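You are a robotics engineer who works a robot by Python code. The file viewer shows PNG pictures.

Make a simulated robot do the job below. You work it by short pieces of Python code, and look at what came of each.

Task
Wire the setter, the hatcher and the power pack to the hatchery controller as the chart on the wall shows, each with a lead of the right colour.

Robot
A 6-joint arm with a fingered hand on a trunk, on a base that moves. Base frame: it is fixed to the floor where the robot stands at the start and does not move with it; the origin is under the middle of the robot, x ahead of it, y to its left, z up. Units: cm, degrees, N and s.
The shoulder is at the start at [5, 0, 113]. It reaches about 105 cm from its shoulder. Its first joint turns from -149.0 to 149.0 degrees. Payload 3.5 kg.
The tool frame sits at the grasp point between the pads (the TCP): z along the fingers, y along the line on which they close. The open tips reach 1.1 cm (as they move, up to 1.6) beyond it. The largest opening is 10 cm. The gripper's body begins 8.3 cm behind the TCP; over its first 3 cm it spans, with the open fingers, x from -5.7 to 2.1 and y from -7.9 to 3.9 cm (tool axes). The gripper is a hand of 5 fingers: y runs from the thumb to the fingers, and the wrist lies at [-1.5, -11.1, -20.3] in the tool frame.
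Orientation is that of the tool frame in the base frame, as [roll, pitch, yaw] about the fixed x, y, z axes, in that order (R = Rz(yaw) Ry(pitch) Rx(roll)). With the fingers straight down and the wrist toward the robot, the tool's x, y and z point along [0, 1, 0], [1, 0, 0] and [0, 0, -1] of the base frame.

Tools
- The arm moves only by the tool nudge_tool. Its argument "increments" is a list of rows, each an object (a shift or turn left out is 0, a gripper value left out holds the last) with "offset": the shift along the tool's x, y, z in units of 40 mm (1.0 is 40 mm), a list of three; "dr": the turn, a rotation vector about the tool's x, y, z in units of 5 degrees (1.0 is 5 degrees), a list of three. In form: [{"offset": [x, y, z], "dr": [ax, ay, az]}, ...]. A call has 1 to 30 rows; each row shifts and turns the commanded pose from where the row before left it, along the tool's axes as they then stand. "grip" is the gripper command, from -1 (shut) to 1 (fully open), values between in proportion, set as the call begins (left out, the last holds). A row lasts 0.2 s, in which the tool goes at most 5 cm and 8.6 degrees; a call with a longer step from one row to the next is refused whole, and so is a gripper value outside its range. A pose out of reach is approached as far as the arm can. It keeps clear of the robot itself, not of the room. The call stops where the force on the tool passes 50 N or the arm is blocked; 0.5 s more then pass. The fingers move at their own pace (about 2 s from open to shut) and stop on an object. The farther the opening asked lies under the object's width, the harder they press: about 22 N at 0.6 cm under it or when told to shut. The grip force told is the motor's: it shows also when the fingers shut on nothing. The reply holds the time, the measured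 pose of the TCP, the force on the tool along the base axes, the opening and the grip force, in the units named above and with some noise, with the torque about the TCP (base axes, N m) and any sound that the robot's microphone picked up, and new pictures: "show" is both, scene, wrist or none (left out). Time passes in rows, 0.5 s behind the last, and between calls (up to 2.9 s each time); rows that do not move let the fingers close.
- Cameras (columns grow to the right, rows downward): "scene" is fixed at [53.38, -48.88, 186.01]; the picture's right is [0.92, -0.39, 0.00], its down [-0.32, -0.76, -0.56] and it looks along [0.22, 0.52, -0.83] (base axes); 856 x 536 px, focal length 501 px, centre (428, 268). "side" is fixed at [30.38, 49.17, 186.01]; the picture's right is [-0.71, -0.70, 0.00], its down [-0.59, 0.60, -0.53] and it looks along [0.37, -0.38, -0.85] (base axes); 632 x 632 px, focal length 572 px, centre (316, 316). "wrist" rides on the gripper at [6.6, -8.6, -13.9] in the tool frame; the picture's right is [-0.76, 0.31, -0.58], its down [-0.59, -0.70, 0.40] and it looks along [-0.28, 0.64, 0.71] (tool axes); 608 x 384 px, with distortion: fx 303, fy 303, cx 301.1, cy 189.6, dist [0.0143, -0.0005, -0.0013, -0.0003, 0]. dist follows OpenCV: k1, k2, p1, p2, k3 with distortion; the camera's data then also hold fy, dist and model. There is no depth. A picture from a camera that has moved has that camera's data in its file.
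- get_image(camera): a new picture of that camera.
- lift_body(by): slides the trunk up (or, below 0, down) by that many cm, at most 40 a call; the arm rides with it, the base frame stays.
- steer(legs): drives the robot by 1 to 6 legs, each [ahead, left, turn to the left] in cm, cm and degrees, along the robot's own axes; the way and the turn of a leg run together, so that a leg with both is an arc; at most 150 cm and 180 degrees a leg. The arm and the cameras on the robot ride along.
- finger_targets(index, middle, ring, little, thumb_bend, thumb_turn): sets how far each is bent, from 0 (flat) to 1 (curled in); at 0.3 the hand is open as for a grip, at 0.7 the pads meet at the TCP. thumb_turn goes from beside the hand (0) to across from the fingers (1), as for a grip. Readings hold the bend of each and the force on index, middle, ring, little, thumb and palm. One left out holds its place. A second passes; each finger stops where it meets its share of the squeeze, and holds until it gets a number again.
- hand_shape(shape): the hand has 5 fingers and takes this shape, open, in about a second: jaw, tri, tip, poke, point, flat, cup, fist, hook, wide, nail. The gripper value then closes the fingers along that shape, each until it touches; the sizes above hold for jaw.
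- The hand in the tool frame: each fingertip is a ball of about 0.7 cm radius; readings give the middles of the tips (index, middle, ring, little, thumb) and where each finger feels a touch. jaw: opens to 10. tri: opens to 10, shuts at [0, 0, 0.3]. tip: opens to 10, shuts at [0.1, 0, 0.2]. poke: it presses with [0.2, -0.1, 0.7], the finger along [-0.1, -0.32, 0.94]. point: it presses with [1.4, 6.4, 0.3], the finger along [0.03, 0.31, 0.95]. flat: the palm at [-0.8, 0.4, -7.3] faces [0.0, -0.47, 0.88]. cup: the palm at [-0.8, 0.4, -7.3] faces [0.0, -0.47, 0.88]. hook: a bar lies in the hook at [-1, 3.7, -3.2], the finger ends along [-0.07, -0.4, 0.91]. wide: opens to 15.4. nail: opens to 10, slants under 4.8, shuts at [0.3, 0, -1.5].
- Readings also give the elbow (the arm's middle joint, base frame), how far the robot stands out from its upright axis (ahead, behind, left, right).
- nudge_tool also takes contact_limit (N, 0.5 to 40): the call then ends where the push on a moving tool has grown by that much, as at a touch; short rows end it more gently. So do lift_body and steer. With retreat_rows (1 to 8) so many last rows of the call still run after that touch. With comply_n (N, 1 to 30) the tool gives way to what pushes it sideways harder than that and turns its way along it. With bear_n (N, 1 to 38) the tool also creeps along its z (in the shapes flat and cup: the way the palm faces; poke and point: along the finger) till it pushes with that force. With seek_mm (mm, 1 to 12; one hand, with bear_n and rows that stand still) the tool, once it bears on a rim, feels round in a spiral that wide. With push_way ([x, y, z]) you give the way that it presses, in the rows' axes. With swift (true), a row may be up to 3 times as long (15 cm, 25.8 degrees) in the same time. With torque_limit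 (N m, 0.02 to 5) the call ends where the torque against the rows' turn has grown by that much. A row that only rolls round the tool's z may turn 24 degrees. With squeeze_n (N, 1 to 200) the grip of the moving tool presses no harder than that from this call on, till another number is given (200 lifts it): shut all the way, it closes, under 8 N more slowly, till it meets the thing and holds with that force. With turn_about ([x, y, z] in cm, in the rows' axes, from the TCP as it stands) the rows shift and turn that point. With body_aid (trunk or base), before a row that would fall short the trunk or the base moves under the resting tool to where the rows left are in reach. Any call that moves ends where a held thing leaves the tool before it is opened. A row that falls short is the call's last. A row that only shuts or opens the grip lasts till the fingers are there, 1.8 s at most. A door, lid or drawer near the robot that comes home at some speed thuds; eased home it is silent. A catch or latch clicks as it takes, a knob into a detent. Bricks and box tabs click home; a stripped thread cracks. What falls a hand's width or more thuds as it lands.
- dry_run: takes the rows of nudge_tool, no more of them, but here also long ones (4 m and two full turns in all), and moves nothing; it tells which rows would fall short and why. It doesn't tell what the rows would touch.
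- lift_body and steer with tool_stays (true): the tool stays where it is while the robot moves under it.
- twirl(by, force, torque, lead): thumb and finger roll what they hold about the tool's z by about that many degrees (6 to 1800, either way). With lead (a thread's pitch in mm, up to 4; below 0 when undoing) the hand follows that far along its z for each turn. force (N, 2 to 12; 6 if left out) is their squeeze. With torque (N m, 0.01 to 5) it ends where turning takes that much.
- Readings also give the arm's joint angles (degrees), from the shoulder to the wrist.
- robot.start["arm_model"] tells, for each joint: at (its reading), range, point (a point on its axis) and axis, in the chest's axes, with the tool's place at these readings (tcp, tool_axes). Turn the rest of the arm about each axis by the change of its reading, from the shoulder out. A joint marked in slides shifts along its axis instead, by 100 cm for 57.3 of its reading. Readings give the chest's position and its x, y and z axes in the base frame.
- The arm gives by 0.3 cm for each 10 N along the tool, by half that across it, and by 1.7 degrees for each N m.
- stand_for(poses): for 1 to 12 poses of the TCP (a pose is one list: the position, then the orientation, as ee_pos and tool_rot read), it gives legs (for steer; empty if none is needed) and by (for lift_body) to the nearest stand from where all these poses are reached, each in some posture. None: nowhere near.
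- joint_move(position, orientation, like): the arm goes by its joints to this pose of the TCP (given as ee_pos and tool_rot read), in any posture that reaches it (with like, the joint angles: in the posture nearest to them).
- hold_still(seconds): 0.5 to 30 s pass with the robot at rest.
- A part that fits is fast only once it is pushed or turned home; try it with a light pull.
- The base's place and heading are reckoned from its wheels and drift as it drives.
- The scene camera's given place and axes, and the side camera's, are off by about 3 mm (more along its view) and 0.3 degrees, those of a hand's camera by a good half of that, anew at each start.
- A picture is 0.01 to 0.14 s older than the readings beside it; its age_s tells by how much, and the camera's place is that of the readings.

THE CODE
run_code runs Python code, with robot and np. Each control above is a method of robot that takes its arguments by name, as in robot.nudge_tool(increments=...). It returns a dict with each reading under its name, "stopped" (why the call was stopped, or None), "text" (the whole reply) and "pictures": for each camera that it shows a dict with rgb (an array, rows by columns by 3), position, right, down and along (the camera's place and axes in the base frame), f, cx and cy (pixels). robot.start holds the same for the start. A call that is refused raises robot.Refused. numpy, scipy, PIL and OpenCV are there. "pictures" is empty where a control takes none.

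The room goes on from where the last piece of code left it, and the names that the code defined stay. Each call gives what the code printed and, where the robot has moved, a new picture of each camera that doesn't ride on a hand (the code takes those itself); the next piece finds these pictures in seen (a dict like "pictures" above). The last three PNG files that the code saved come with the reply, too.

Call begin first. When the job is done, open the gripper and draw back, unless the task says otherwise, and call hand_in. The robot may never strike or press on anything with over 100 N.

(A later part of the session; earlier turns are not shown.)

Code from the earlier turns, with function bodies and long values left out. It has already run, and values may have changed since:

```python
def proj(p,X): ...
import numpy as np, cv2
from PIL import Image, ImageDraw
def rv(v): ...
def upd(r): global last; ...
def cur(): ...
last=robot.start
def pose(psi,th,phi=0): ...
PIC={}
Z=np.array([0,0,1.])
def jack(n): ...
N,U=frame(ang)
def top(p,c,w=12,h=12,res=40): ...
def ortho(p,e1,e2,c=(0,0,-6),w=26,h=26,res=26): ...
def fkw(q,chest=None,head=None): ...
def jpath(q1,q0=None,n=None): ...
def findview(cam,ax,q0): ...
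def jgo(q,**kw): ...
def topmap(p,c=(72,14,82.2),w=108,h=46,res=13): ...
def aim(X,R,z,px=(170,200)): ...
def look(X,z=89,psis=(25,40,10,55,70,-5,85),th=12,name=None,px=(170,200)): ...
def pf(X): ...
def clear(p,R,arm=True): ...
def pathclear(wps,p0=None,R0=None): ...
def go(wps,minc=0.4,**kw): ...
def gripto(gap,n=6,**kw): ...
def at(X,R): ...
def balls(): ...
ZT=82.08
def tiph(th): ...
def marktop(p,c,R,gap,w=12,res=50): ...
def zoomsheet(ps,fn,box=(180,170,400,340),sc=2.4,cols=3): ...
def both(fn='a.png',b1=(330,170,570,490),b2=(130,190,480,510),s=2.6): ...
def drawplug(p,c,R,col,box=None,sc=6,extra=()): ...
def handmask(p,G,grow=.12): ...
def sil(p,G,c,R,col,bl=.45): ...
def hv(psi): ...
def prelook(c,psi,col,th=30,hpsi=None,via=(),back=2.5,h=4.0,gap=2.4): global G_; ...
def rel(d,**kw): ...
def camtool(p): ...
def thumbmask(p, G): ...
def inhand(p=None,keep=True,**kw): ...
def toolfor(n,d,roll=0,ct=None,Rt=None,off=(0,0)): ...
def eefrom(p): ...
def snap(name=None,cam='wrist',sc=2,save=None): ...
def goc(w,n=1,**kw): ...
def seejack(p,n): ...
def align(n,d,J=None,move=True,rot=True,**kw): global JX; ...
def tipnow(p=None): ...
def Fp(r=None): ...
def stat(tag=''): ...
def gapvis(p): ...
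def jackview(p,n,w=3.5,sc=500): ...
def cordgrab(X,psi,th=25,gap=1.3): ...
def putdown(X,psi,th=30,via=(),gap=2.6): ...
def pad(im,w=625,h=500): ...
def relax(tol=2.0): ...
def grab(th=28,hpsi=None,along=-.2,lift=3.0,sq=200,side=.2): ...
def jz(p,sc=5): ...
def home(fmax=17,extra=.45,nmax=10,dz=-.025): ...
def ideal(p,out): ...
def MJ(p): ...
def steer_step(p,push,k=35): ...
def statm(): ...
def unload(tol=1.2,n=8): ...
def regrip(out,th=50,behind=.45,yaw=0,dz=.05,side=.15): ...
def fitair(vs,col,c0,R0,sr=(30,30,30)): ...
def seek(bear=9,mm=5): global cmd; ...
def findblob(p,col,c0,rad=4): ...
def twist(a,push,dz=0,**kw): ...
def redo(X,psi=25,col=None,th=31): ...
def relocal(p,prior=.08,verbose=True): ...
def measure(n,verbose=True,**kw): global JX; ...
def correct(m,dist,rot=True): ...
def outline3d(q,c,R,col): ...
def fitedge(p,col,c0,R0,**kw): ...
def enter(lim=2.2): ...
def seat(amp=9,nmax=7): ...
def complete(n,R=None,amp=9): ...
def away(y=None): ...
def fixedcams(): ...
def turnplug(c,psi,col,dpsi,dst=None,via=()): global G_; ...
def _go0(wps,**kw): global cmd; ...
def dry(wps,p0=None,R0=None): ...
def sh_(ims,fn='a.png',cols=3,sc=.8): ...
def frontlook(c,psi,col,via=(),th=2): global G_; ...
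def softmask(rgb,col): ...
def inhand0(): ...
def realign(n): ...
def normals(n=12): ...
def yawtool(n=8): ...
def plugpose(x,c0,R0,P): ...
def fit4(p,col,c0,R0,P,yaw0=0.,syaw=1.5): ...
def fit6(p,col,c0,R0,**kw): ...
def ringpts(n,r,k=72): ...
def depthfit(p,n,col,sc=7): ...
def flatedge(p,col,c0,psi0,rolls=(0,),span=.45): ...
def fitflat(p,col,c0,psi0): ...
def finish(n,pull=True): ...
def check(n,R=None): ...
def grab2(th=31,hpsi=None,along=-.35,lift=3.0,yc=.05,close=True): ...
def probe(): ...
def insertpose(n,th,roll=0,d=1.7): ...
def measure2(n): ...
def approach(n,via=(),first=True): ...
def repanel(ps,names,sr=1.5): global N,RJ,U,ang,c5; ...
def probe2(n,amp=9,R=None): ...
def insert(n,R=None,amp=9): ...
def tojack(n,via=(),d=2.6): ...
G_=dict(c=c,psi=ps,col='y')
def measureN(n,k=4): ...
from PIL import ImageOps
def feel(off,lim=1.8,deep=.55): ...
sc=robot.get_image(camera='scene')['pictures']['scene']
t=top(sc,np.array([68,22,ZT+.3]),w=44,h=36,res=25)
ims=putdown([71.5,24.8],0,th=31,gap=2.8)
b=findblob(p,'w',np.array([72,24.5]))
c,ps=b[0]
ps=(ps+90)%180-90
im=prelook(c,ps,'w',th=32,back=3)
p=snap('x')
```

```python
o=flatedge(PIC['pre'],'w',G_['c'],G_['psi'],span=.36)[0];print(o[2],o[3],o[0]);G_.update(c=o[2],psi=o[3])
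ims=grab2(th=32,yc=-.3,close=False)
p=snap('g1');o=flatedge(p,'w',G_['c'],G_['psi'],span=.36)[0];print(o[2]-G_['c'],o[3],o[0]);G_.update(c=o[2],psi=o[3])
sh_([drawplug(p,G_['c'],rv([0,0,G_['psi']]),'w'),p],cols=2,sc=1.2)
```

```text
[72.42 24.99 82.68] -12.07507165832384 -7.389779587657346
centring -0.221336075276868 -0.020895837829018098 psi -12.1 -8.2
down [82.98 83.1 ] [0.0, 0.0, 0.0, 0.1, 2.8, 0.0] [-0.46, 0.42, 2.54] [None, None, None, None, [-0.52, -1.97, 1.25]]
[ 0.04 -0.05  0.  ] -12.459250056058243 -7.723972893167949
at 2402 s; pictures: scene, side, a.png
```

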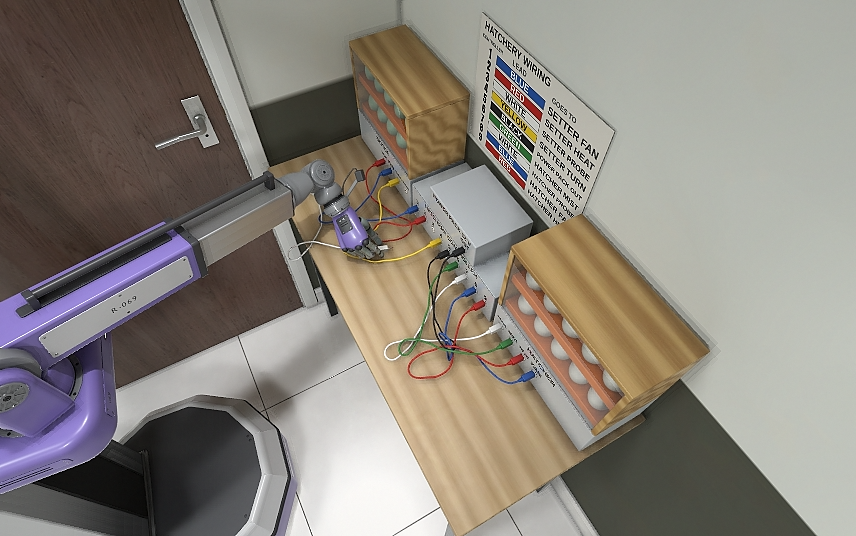

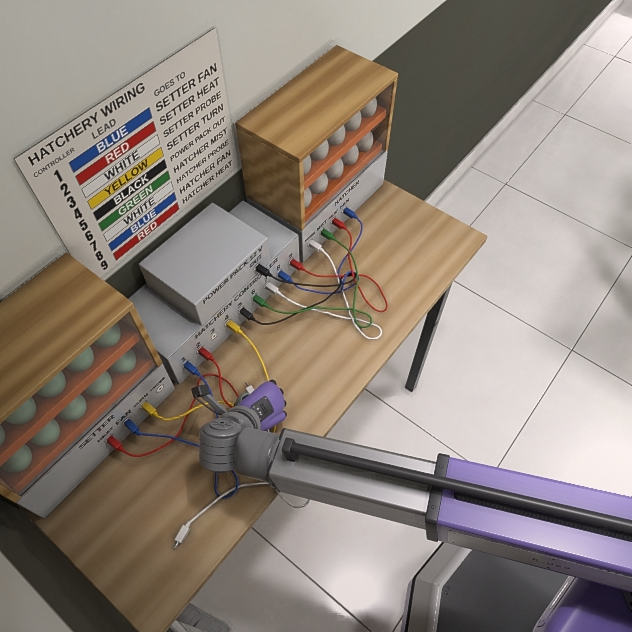

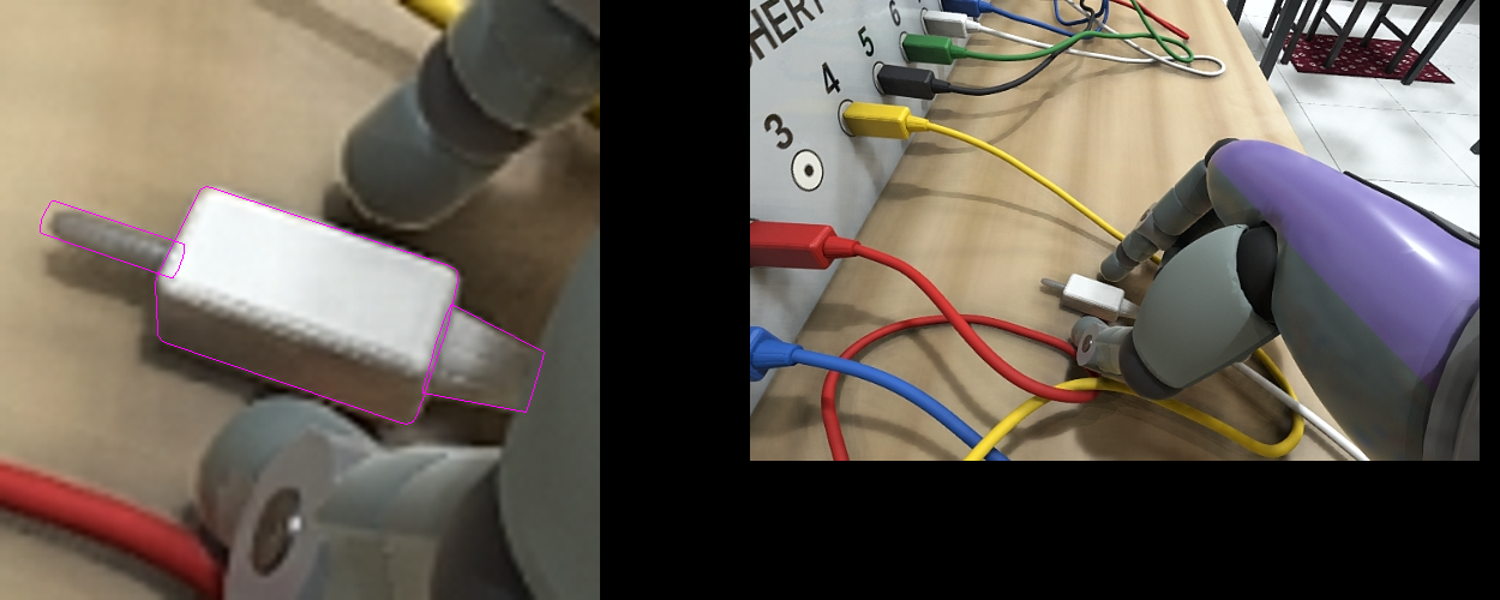

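```python
e,Rw=cur();print(e+Rw@np.array(last['touch'][4]))
d=Rw[:,1].copy();d[2]=0
rel(d*1.3+Z*.05,step=.2);upd(robot.hold_still(seconds=.5));print(last['finger forces'],last['mean force'],balls())
rel(-d*.3,step=.2);upd(robot.hold_still(seconds=.5))
p=snap('g1');o=flatedge(p,'w',G_['c']+d*1.05,G_['psi'],span=.5)[0];print(o[2]-G_['c'],o[3],o[0]);G_.update(c=o[2],psi=o[3])
sh_([drawplug(p,G_['c'],rv([0,0,G_['psi']]),'w'),p],cols=2,sc=1.2)
```

```text
[72.22 26.84 82.01]
[0.0, 0.1, 0.1, 0.0, 3.5, 0.0] [0.42, 0.93, 3.27] [[71.06 21.54 83.04]
 [71.79 25.22 83.15]]
[-0.38 -0.78  0.  ] -14.767340830298153 -7.714983533132644
at 2406 s; pictures: scene, side, a.png
```

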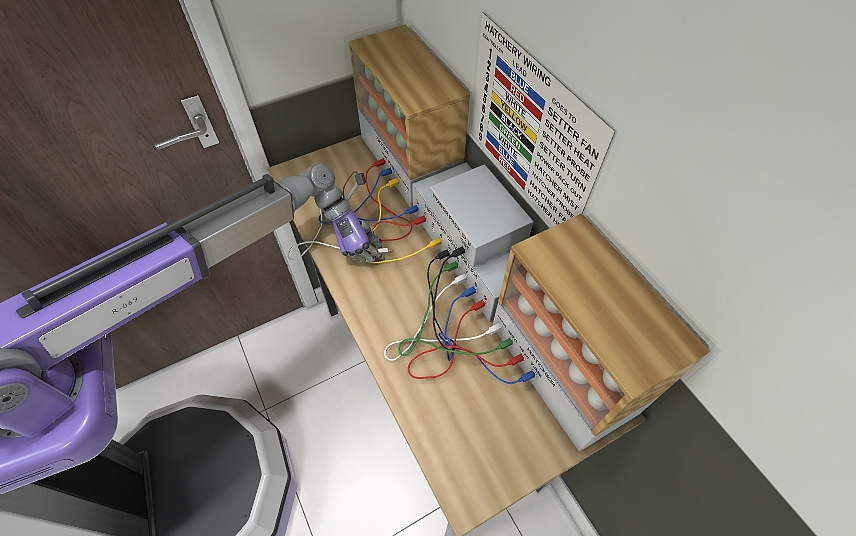

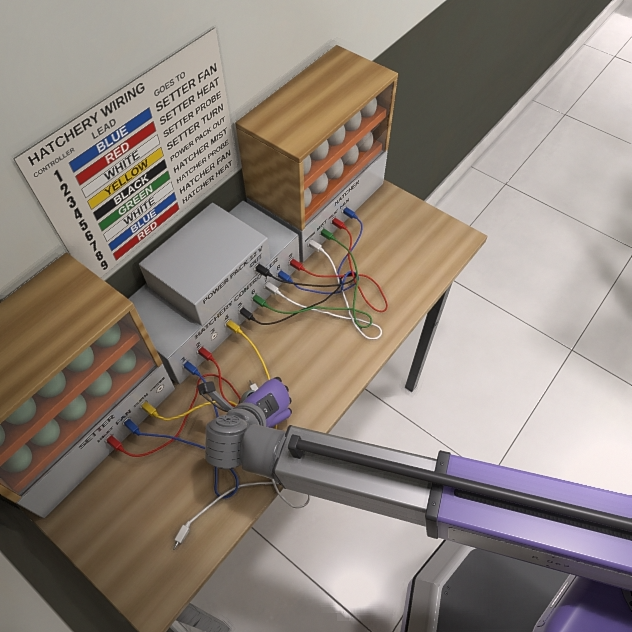

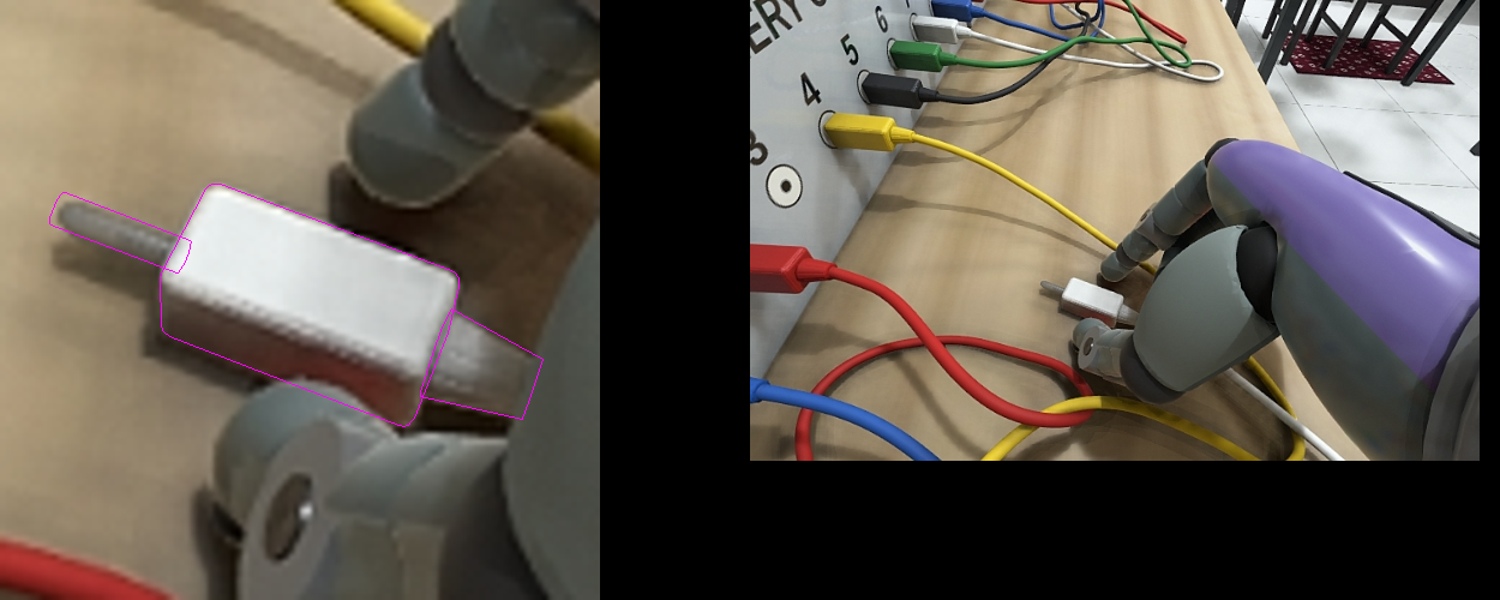

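```python
rel([0,0,1.2],step=.4)
ims=grab2(th=32)
print(last['finger forces'],last.get('touch'))
sh_(ims,cols=3,sc=1)
```

```text
centring 0.1686321664750161 0.16449969053382527 psi -14.8 -7.1
down [82.87 83.  ] [0.1, 0.0, 0.0, 0.0, 2.2, 0.0] [-0.43, -0.05, 2.33] [None, None, None, None, [-0.39, -2.03, 1.33]]
t 2420.0 pos [71.46, 24.34, 83.16] rot [-179.4, -32.0, -15.0] F [0.2, 1.0, -0.9] gap 1.36 gf 10.2 ff [8.2, 0.0, 0.1, 0.0, 8.8, 0.0] q [-27.1, 79.0, 0.0, 12.1, -46.6, -87.0, 148.8]   
in hand [0.39 0.35 0.77] [ 0.16 -0.35  0.    0.    0.   -1.16] -7.322851951569445
lifted 1.36 10.0 [0.13, 1.69, 0.31] [0.2, -0.58, 0.21]
[8.3, 0.0, 0.0, 0.0, 8.4, 0.0] [[0.16, 1.14, 0.26], None, None, None, [0.16, -0.16, 0.34]]
at 2422 s; pictures: scene, side, a.png
```

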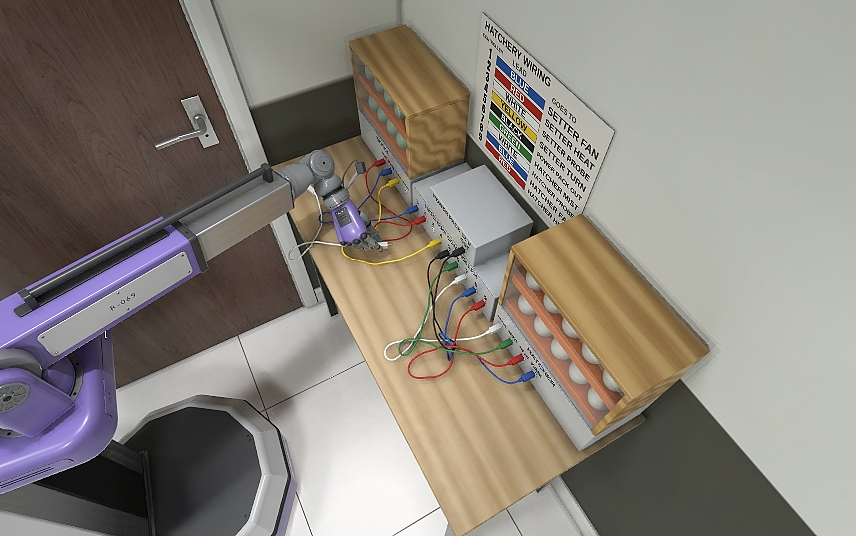

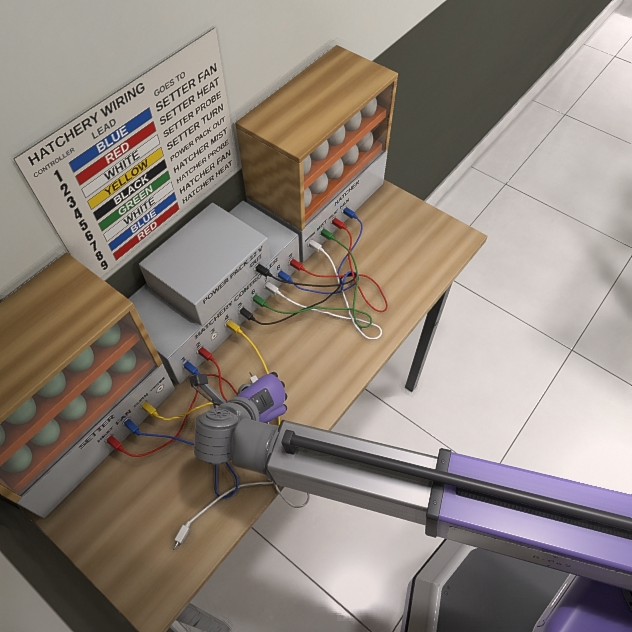

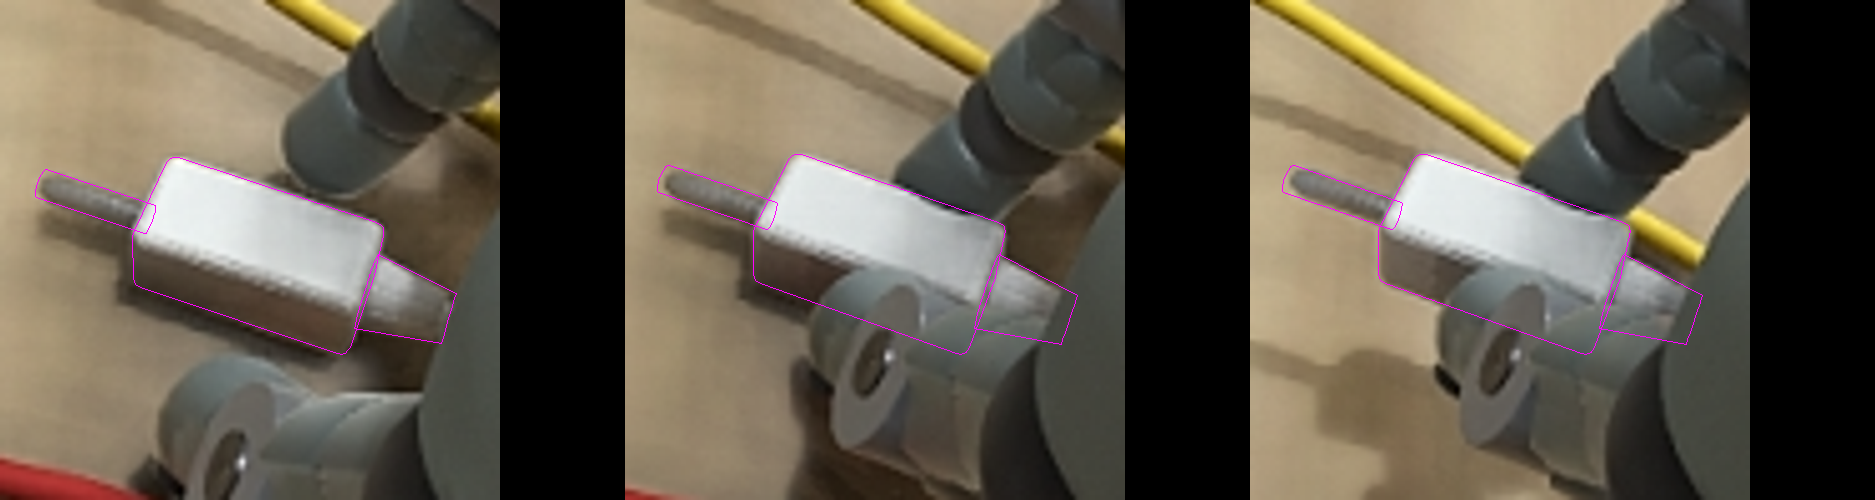

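```python
G_['roll']=4
via=[toolfor('c3',4,roll=4,ct=G_['ct'],Rt=pose(0,32).T,off=(0,1.0))]
print(pathclear(via+[toolfor('c3',0,roll=4,ct=G_['ct'],Rt=pose(0,32).T)]))
ims=approach('c3',via=via)
print(last['fingertips'][0],last['fingertips'][4],last['finger forces'])
sh_(ims,cols=2,sc=1.2)
```

```text
(3.23, 'ctrl', 0)
in hand [0.39 0.35 0.77] [ 0.16 -0.35  0.    0.    0.   -1.16] -7.322851951569445
  go in 2.83 right -0.06 up -0.35 | yaw -1.8 pitch 4.2 | shift [ 0.   -0.04 -0.31  4.09] err -7.493 score 0.90 ybias -0.15
  go in 1.43 right -0.17 up 0.11 | yaw -0.1 pitch 0.1 | shift [-0.   -0.02 -0.53  4.05] err -6.666 score 0.87 ybias -0.16
  go in 0.75 right 0.07 up -0.15 | yaw -0.3 pitch -0.4 | shift [-0.   -0.02 -0.64  3.55] err -7.002 score 0.84 ybias -0.15
  go in 0.76 right 0.14 up -0.11 | yaw 0.1 pitch -1.1 | shift [-0.02  0.03 -0.32  2.9 ] err -7.267 score 0.83 ybias -0.21
  go in 0.53 right 0.05 up 0.04 | yaw 0.2 pitch -1.1 | shift [-0.02  0.03 -0.24  2.86] err -6.732 score 0.84 ybias -0.20
  go in 0.53 right 0.06 up 0.03 | yaw 0.2 pitch -1.1 | shift [-0.02  0.03 -0.23  2.91] err -6.926 score 0.84 ybias -0.20
[0.07, 1.65, 0.3] [0.22, -0.6, 0.23] [7.7, 0.0, 0.0, 0.0, 7.7, 0.0]
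at 2431 s; pictures: scene, side, a.png
```

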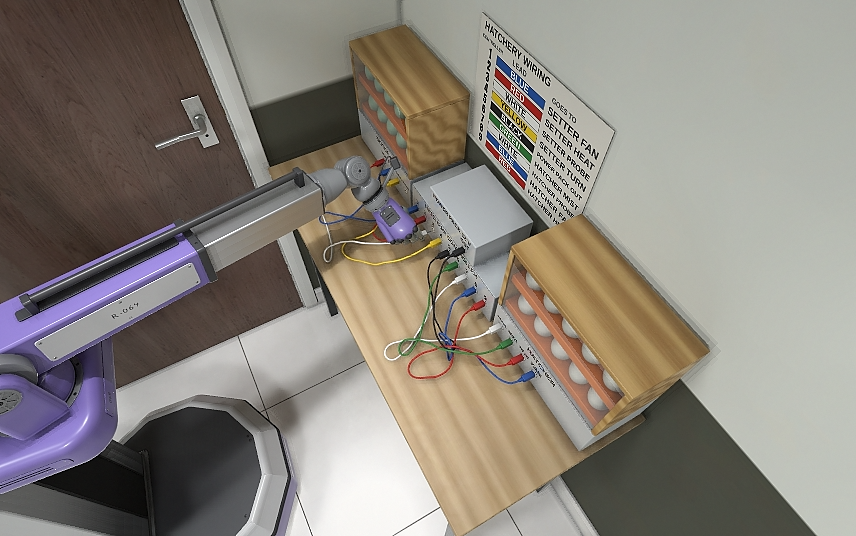

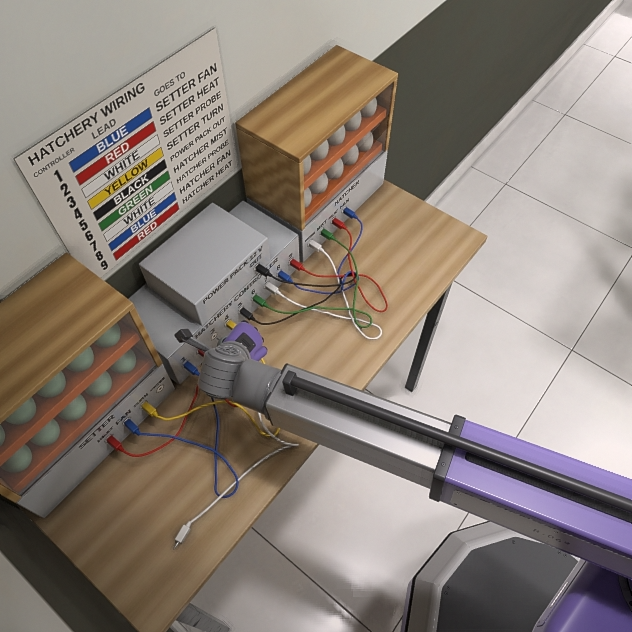

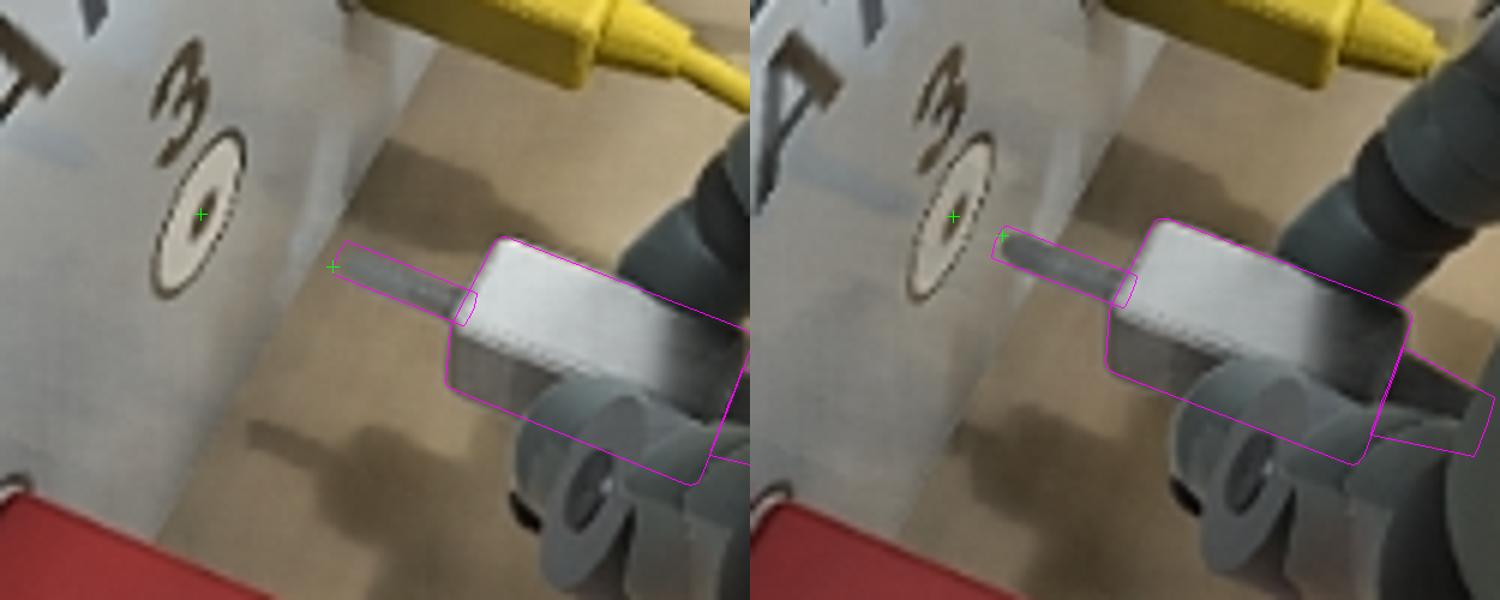

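```python
rel(-U*.05+Z*.04,step=.1)
ims,ok=insert('c3',amp=7);print(ok)
sh_(ims,cols=3,sc=.9)
```

```text
[stop] stopped in row 9: the force on the tool changed by as much as was aske [-2.9, -1.6, -0.2]
 tip in,right,up [-0.    0.03 -0.03] F [-2.26  0.57  0.19] ff 17.8 17.7 gap 1.11
 tip in,right,up [ 0.01  0.05 -0.01] F [-3.82 -0.01  0.16] ff 19.4 19.4 gap 1.11
 tip in,right,up [ 0.15 -0.16  0.08] F [-7.03 -0.02  0.52] ff 20.0 19.7 gap 1.11
after entry shift (x,y,yaw,pitch) [-0.09 -0.02  2.41  2.31]
 tip in,right,up [0.32 0.17 0.08] F [-12.27   0.37   1.43] ff 20.4 20.2 gap 1.1
slip [-0.15 -0.05  0.54 -6.42] depth 0.16549234886479355
DOUBT2
False
at 2439 s; pictures: scene, side, a.png
```

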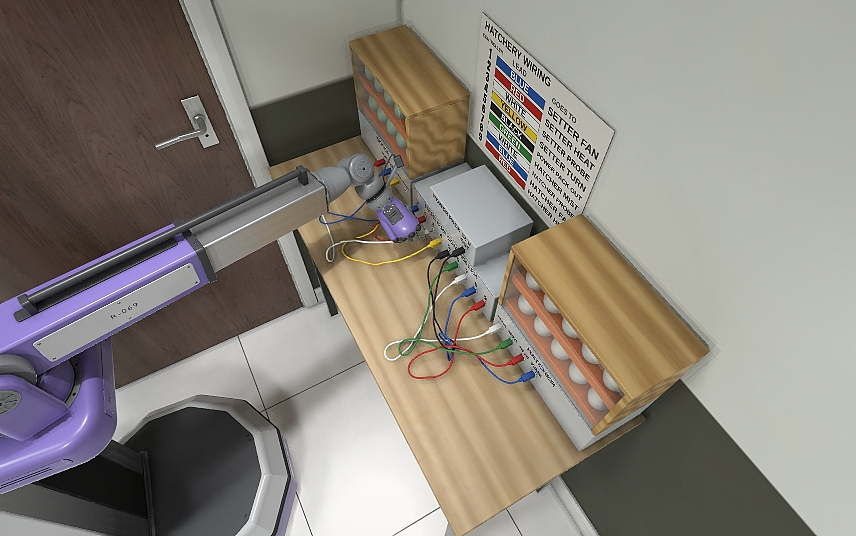

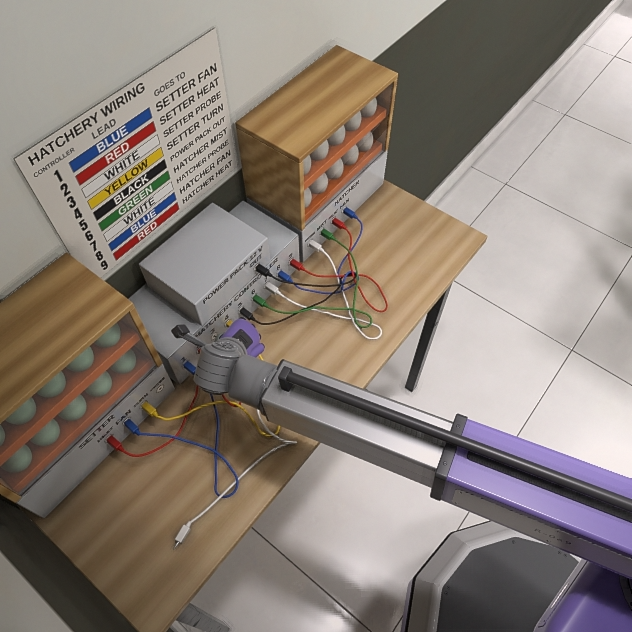

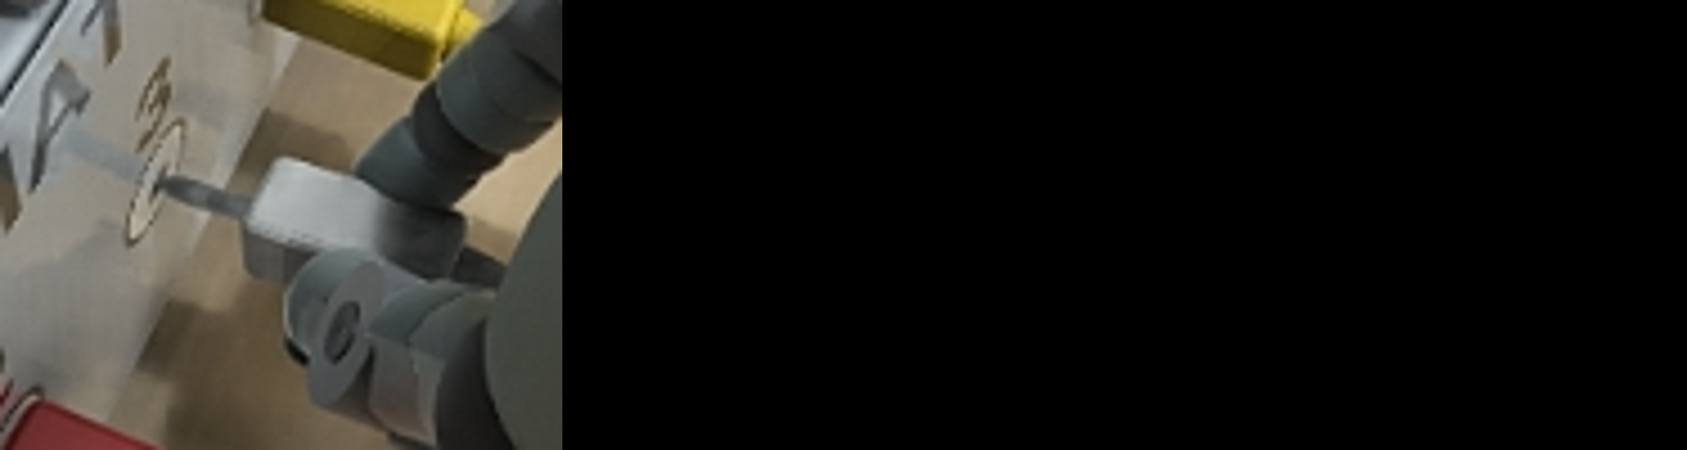

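```python
rel(-N*.38,step=.15);upd(robot.hold_still(seconds=.5));print(Fp(),last['fingertips'][0],last['fingertips'][4],last['finger forces'])
def avg(n=6):
    ps=[snap() for i in range(n)];p=dict(ps[-1]);p['rgb']=np.mean([q['rgb'].astype(float) for q in ps],0).astype(np.uint8);return p
def zoomj(p,n,z=14):
    pr=relocal(p,verbose=False);uv=proj(pr,jack(n))[0];print(uv,'cam rel jack (N,U,Z)',np.round([(pr['position']-jack(n))@v for v in (N,U,Z)],2))
    box=(int(uv[0]-20),int(uv[1]-22),int(uv[0]+45),int(uv[1]+28))
    return np.array(ImageOps.autocontrast(Image.fromarray(p['rgb']).crop(box).resize((65*z,50*z),Image.BICUBIC))),box
p=avg();a,box=zoomj(p,'c3');print(box,tipnow(p));Image.fromarray(a).save('a.png')
```

```text
[-6.43 -0.1   0.59] [-0.05, 1.65, 0.28] [0.38, -0.56, 0.16] [19.2, 0.0, 0.1, 0.0, 19.7, 0.1]
[247.08 221.97] cam rel jack (N,U,Z) [-4.08  7.99 16.19]
(227, 199, 292, 249) [ 0.09 -0.05 -0.03]
at 2441 s; pictures: scene, side, a.png
```

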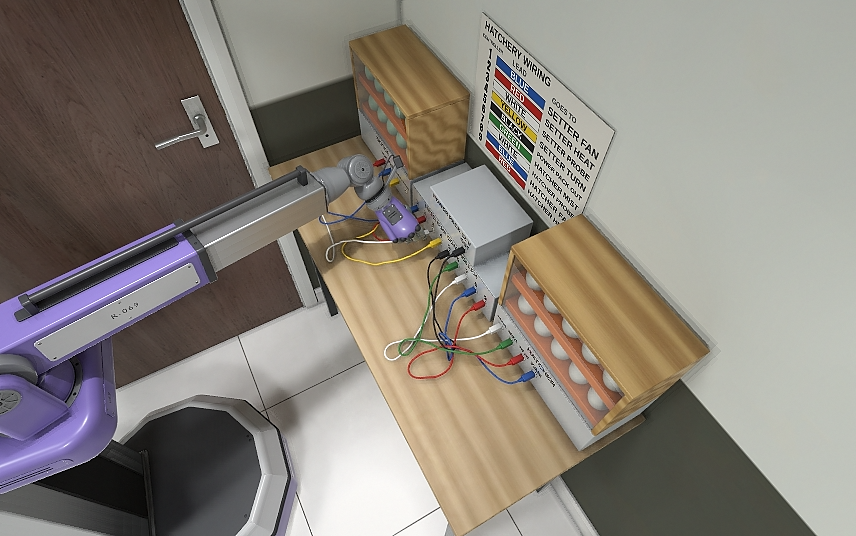

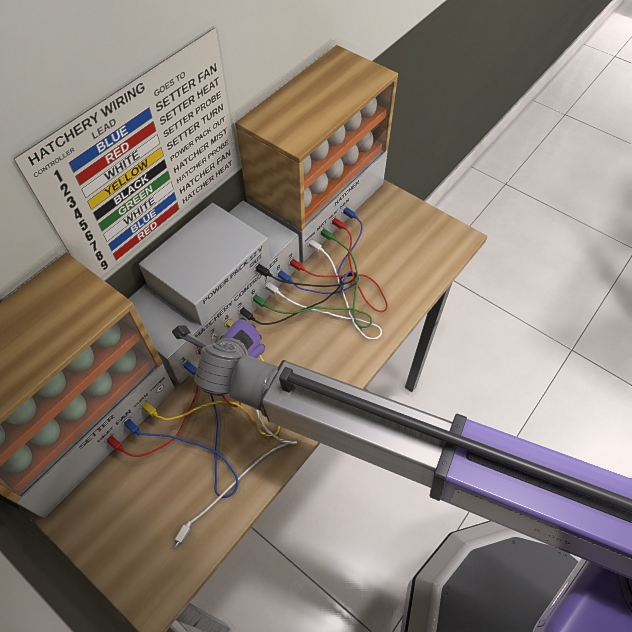

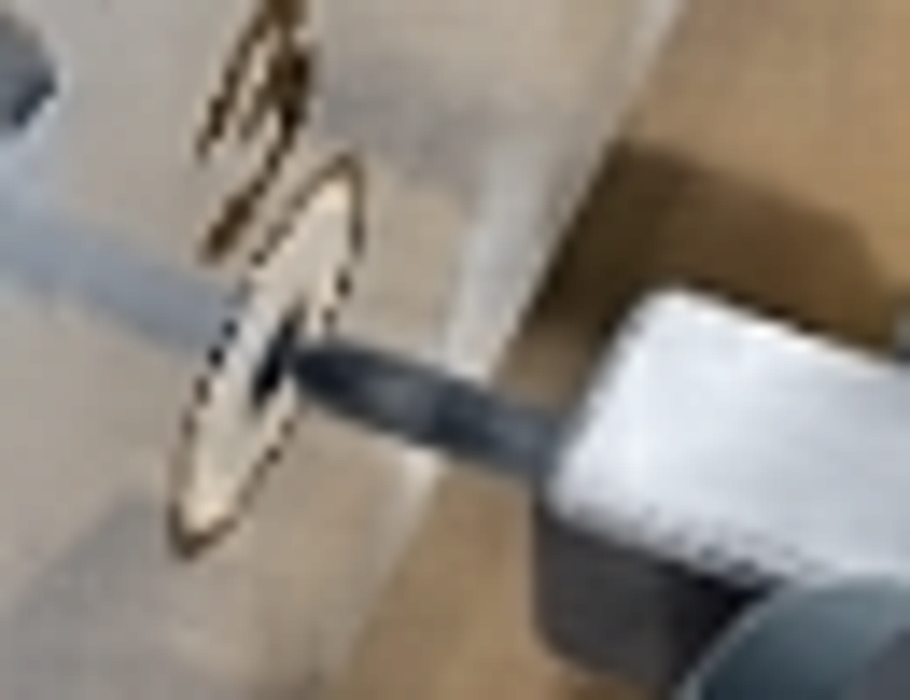

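```python
c,Rr,x,err=fit6(p,'w',G_['ct'],G_['Rt']);print('in contact fit',x,err)
rel(-N*.6,step=.15);upd(robot.hold_still(seconds=.5));print(Fp(),last['fingertips'][0],last['fingertips'][4],last['finger forces'])
m=measure2('c3');m=measure2('c3')
p=avg();a,box=zoomj(p,'c3',9)
sh_([m[3],a],cols=2,sc=1.2)
```

```text
in contact fit [-0.1   0.01  2.65  4.71] -7.704001747762984
[ 0.22 -0.08  0.03] [0.07, 1.57, 0.34] [0.35, -0.69, 0.32] [8.0, 0.0, 0.1, 0.1, 8.1, 0.0]
  go in 0.34 right -0.10 up -0.13 | yaw -1.9 pitch -0.7 | shift [-0.03  0.08 -2.19  3.54] err -7.109 score 0.82 ybias -0.16
  go in 0.34 right -0.10 up -0.13 | yaw -1.9 pitch -0.7 | shift [-0.03  0.08 -2.19  3.56] err -7.314 score 0.81 ybias -0.16
  go in 0.34 right -0.10 up -0.13 | yaw -1.9 pitch -0.7 | shift [-0.03  0.08 -2.2   3.54] err -7.578 score 0.82 ybias -0.16
  go in 0.35 right -0.10 up -0.13 | yaw -2.0 pitch -0.8 | shift [-0.03  0.08 -2.24  3.47] err -7.731 score 0.82 ybias -0.16
[239.75 221.41] cam rel jack (N,U,Z) [-4.53  7.9  16.32]
at 2445 s; pictures: scene, side, a.png
```

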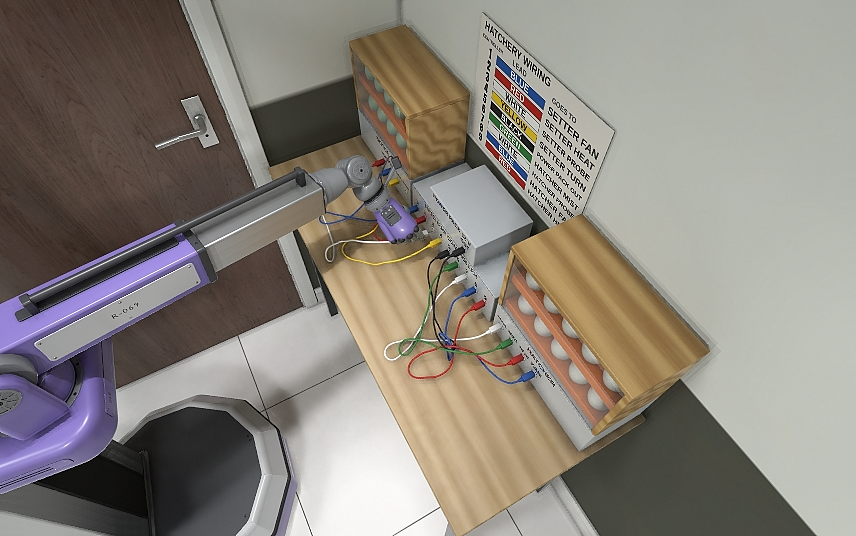

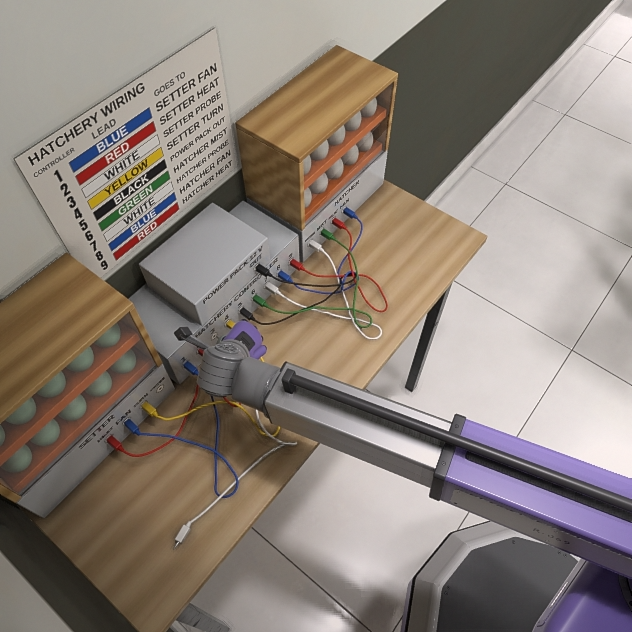

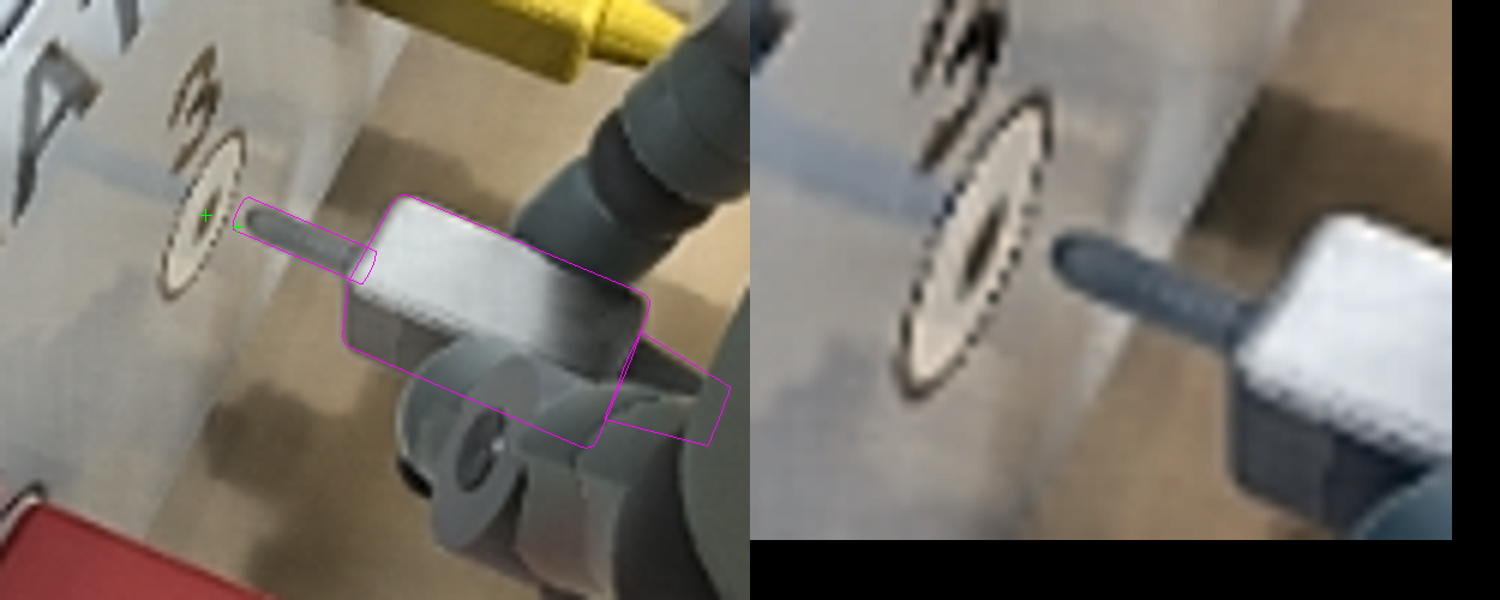

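```python
def aim(n,bias,dist=.4,tol=.05,nmax=5):
    for i in range(nmax):
        m=measure2(n);d=m[0]+bias;e=d-N*(d@N)
        if np.linalg.norm(e)<tol: break
        rel(e*.85+N*(m[0]@N-dist)*(abs(m[0]@N-dist)>.1),step=.1)
    G_['togo']=m[0]@N;return m
def touch(lim=1.8,deep=.5):
    r=rel(N*(G_['togo']+deep),step=.06,contact_limit=lim);st=bool(r['stopped']);p=stat()
    return st,p
LOS=U*.44+Z*.9
m=aim('c3',LOS*.3)
st,p=touch()
p=avg(4);a,box=zoomj(p,'c3',12)
sh_([m[3],a],cols=2,sc=1.0)
```

```text
go in 0.34 right -0.10 up -0.13 | yaw -1.9 pitch -0.7 | shift [-0.03  0.08 -2.18  3.62] err -7.300 score 0.82 ybias -0.16
  go in 0.34 right -0.10 up -0.13 | yaw -2.0 pitch -0.7 | shift [-0.03  0.08 -2.22  3.55] err -7.624 score 0.82 ybias -0.16
  go in 0.39 right 0.25 up -0.08 | yaw 0.3 pitch -1.8 | shift [-0.07  0.08 -0.03  2.18] err -7.281 score 0.83 ybias -0.19
  go in 0.38 right 0.24 up -0.08 | yaw 0.2 pitch -1.8 | shift [-0.07  0.08 -0.07  2.18] err -7.285 score 0.83 ybias -0.19
  go in 0.33 right 0.07 up -0.16 | yaw -0.1 pitch -2.2 | shift [-0.06  0.05 -0.46  1.97] err -7.637 score 0.83 ybias -0.16
  go in 0.32 right 0.07 up -0.15 | yaw -0.1 pitch -2.3 | shift [-0.06  0.05 -0.49  1.93] err -7.457 score 0.82 ybias -0.16
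  go in 0.30 right 0.16 up -0.33 | yaw -0.0 pitch -1.9 | shift [-0.06  0.05 -0.26  2.24] err -7.384 score 0.83 ybias -0.16
  go in 0.31 right 0.16 up -0.32 | yaw -0.0 pitch -1.9 | shift [-0.06  0.05 -0.28  2.21] err -7.684 score 0.83 ybias -0.16
  go in 0.25 right 0.00 up -0.41 | yaw -1.0 pitch 0.2 | shift [-0.03  0.05 -1.29  4.43] err -7.681 score 0.79 ybias -0.15
  go in 0.26 right 0.01 up -0.41 | yaw -1.0 pitch 0.3 | shift [-0.03  0.05 -1.28  4.48] err -7.598 score 0.79 ybias -0.15
 tip in,right,up [ 0.33 -0.33  0.31] F [-0.65 -0.01 -0.06] ff 8.3 8.0 gap 1.23
[253.07 221.99] cam rel jack (N,U,Z) [-3.84  8.29 16.47]
at 2457 s; pictures: scene, side, a.png
```

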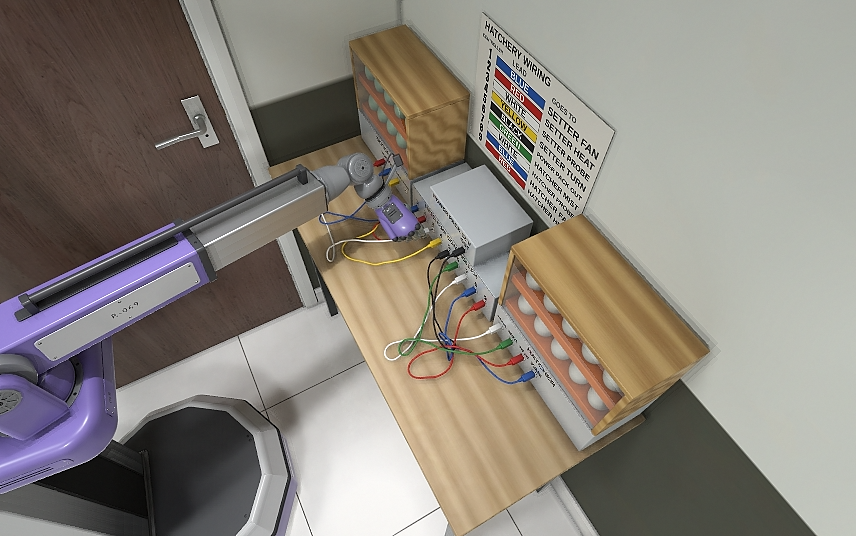

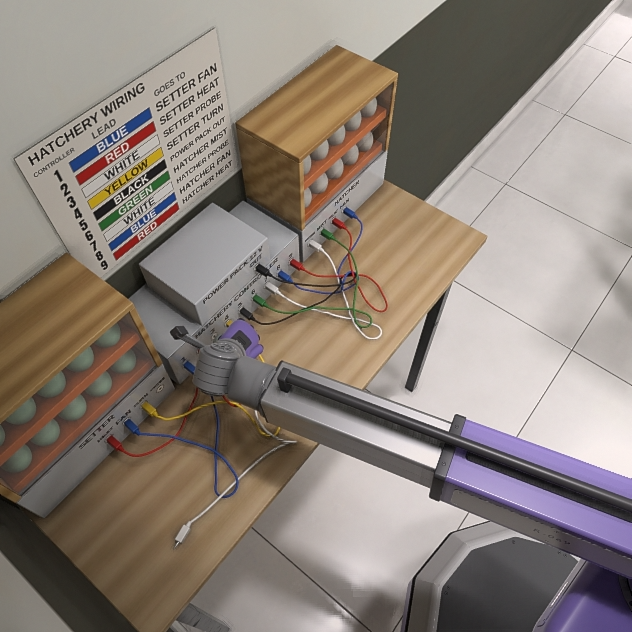

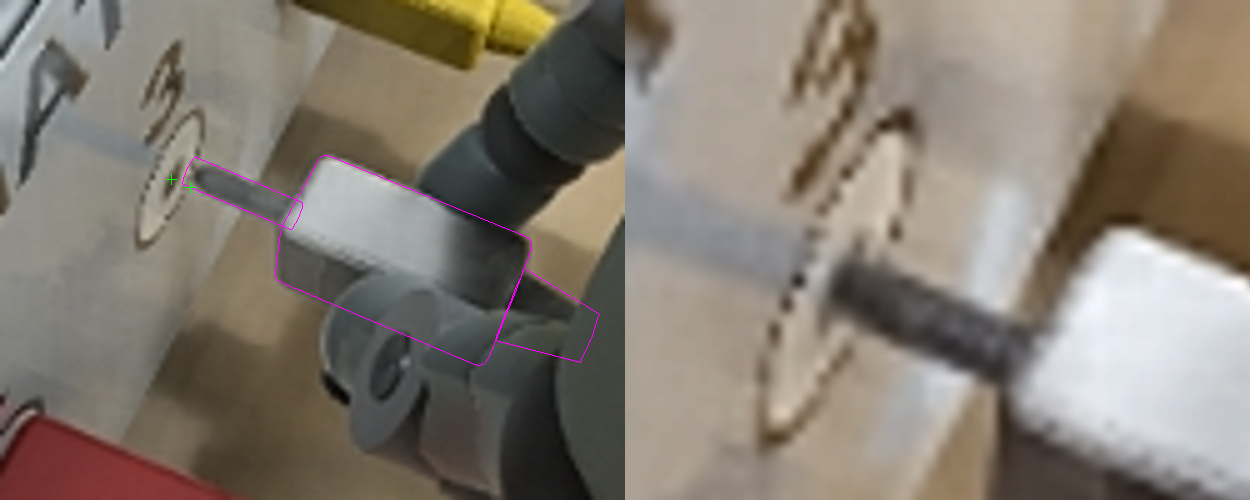

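```python
G_['togo']=-.1
ps=enter();p=ps[-1];t=tipnow(p)
c,Rr,x,err=fit6(p,'w',G_['c1'],G_['R1']);print(x,t)
if t[0]+x[0]>.3 and abs(x[2])<6 and abs(x[3])<8:
    ims,ok=complete('c3',None,7);print(ok)
else: ims=[jz(q) for q in ps]
sh_(ims,cols=3,sc=.9)
```

```text
[stop] stopped in row 5: the force on the tool changed by as much as was aske [-1.8, -0.9, 0.5]
 tip in,right,up [ 0.44 -0.22  0.32] F [-2.66  0.6   0.26] ff 19.9 19.1 gap 0.75
 tip in,right,up [ 0.5  -0.14  0.41] F [-3.87  0.35  0.64] ff 19.8 19.7 gap 0.75
 tip in,right,up [ 0.58 -0.22  0.18] F [-5.81  0.53  0.14] ff 20.2 19.6 gap 0.75
[-0.14  0.03 -0.79 -2.21] [ 0.58 -0.22  0.18]
 tip in,right,up [ 0.92 -0.13  0.25] F [-7.47  0.13 -0.47] ff 20.4 19.9 gap 1.21
 tip in,right,up [ 1.12 -0.14  0.19] F [-9.86  1.87 -0.57] ff 20.8 18.3 gap 1.2
 tip in,right,up [ 1.27 -0.24  0.25] F [-10.47   1.81  -1.14] ff 20.4 18.0 gap 1.2
 tip in,right,up [ 1.48 -0.24  0.2 ] F [-9.96  1.85 -0.48] ff 20.9 18.3 gap 1.2
 tip in,right,up [ 1.79 -0.3   0.18] F [-14.58   1.29  -1.52] ff 19.6 17.8 gap 1.02
unloaded [-0.91  0.94 -0.57]
pull tip in,right,up [ 1.5  -0.07  0.14] F [ 3.59 -0.16 -0.45] ff 18.6 19.2 gap 1.25
again tip in,right,up [ 1.56 -0.09  0.07] F [-2.91  0.59  0.3 ] ff 20.1 19.3 gap 0.82
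again tip in,right,up [ 1.67 -0.12  0.17] F [-6.32  0.11  0.25] ff 20.0 19.9 gap 0.82
again tip in,right,up [ 1.68 -0.05  0.22] F [-8.51  1.03 -0.09] ff 20.8 19.3 gap 0.83
again tip in,right,up [ 1.73 -0.15  0.18] F [-14.74   0.88  -1.3 ] ff 20.3 19.3 gap 1.2
unloaded [-0.39  0.75  0.41]
c3 ring shift [-2.1  0.8] -53 gap -0.16 roll 8 yaw,pitch [0.1 0.4]
True
at 2499 s; pictures: scene, side, a.png
```

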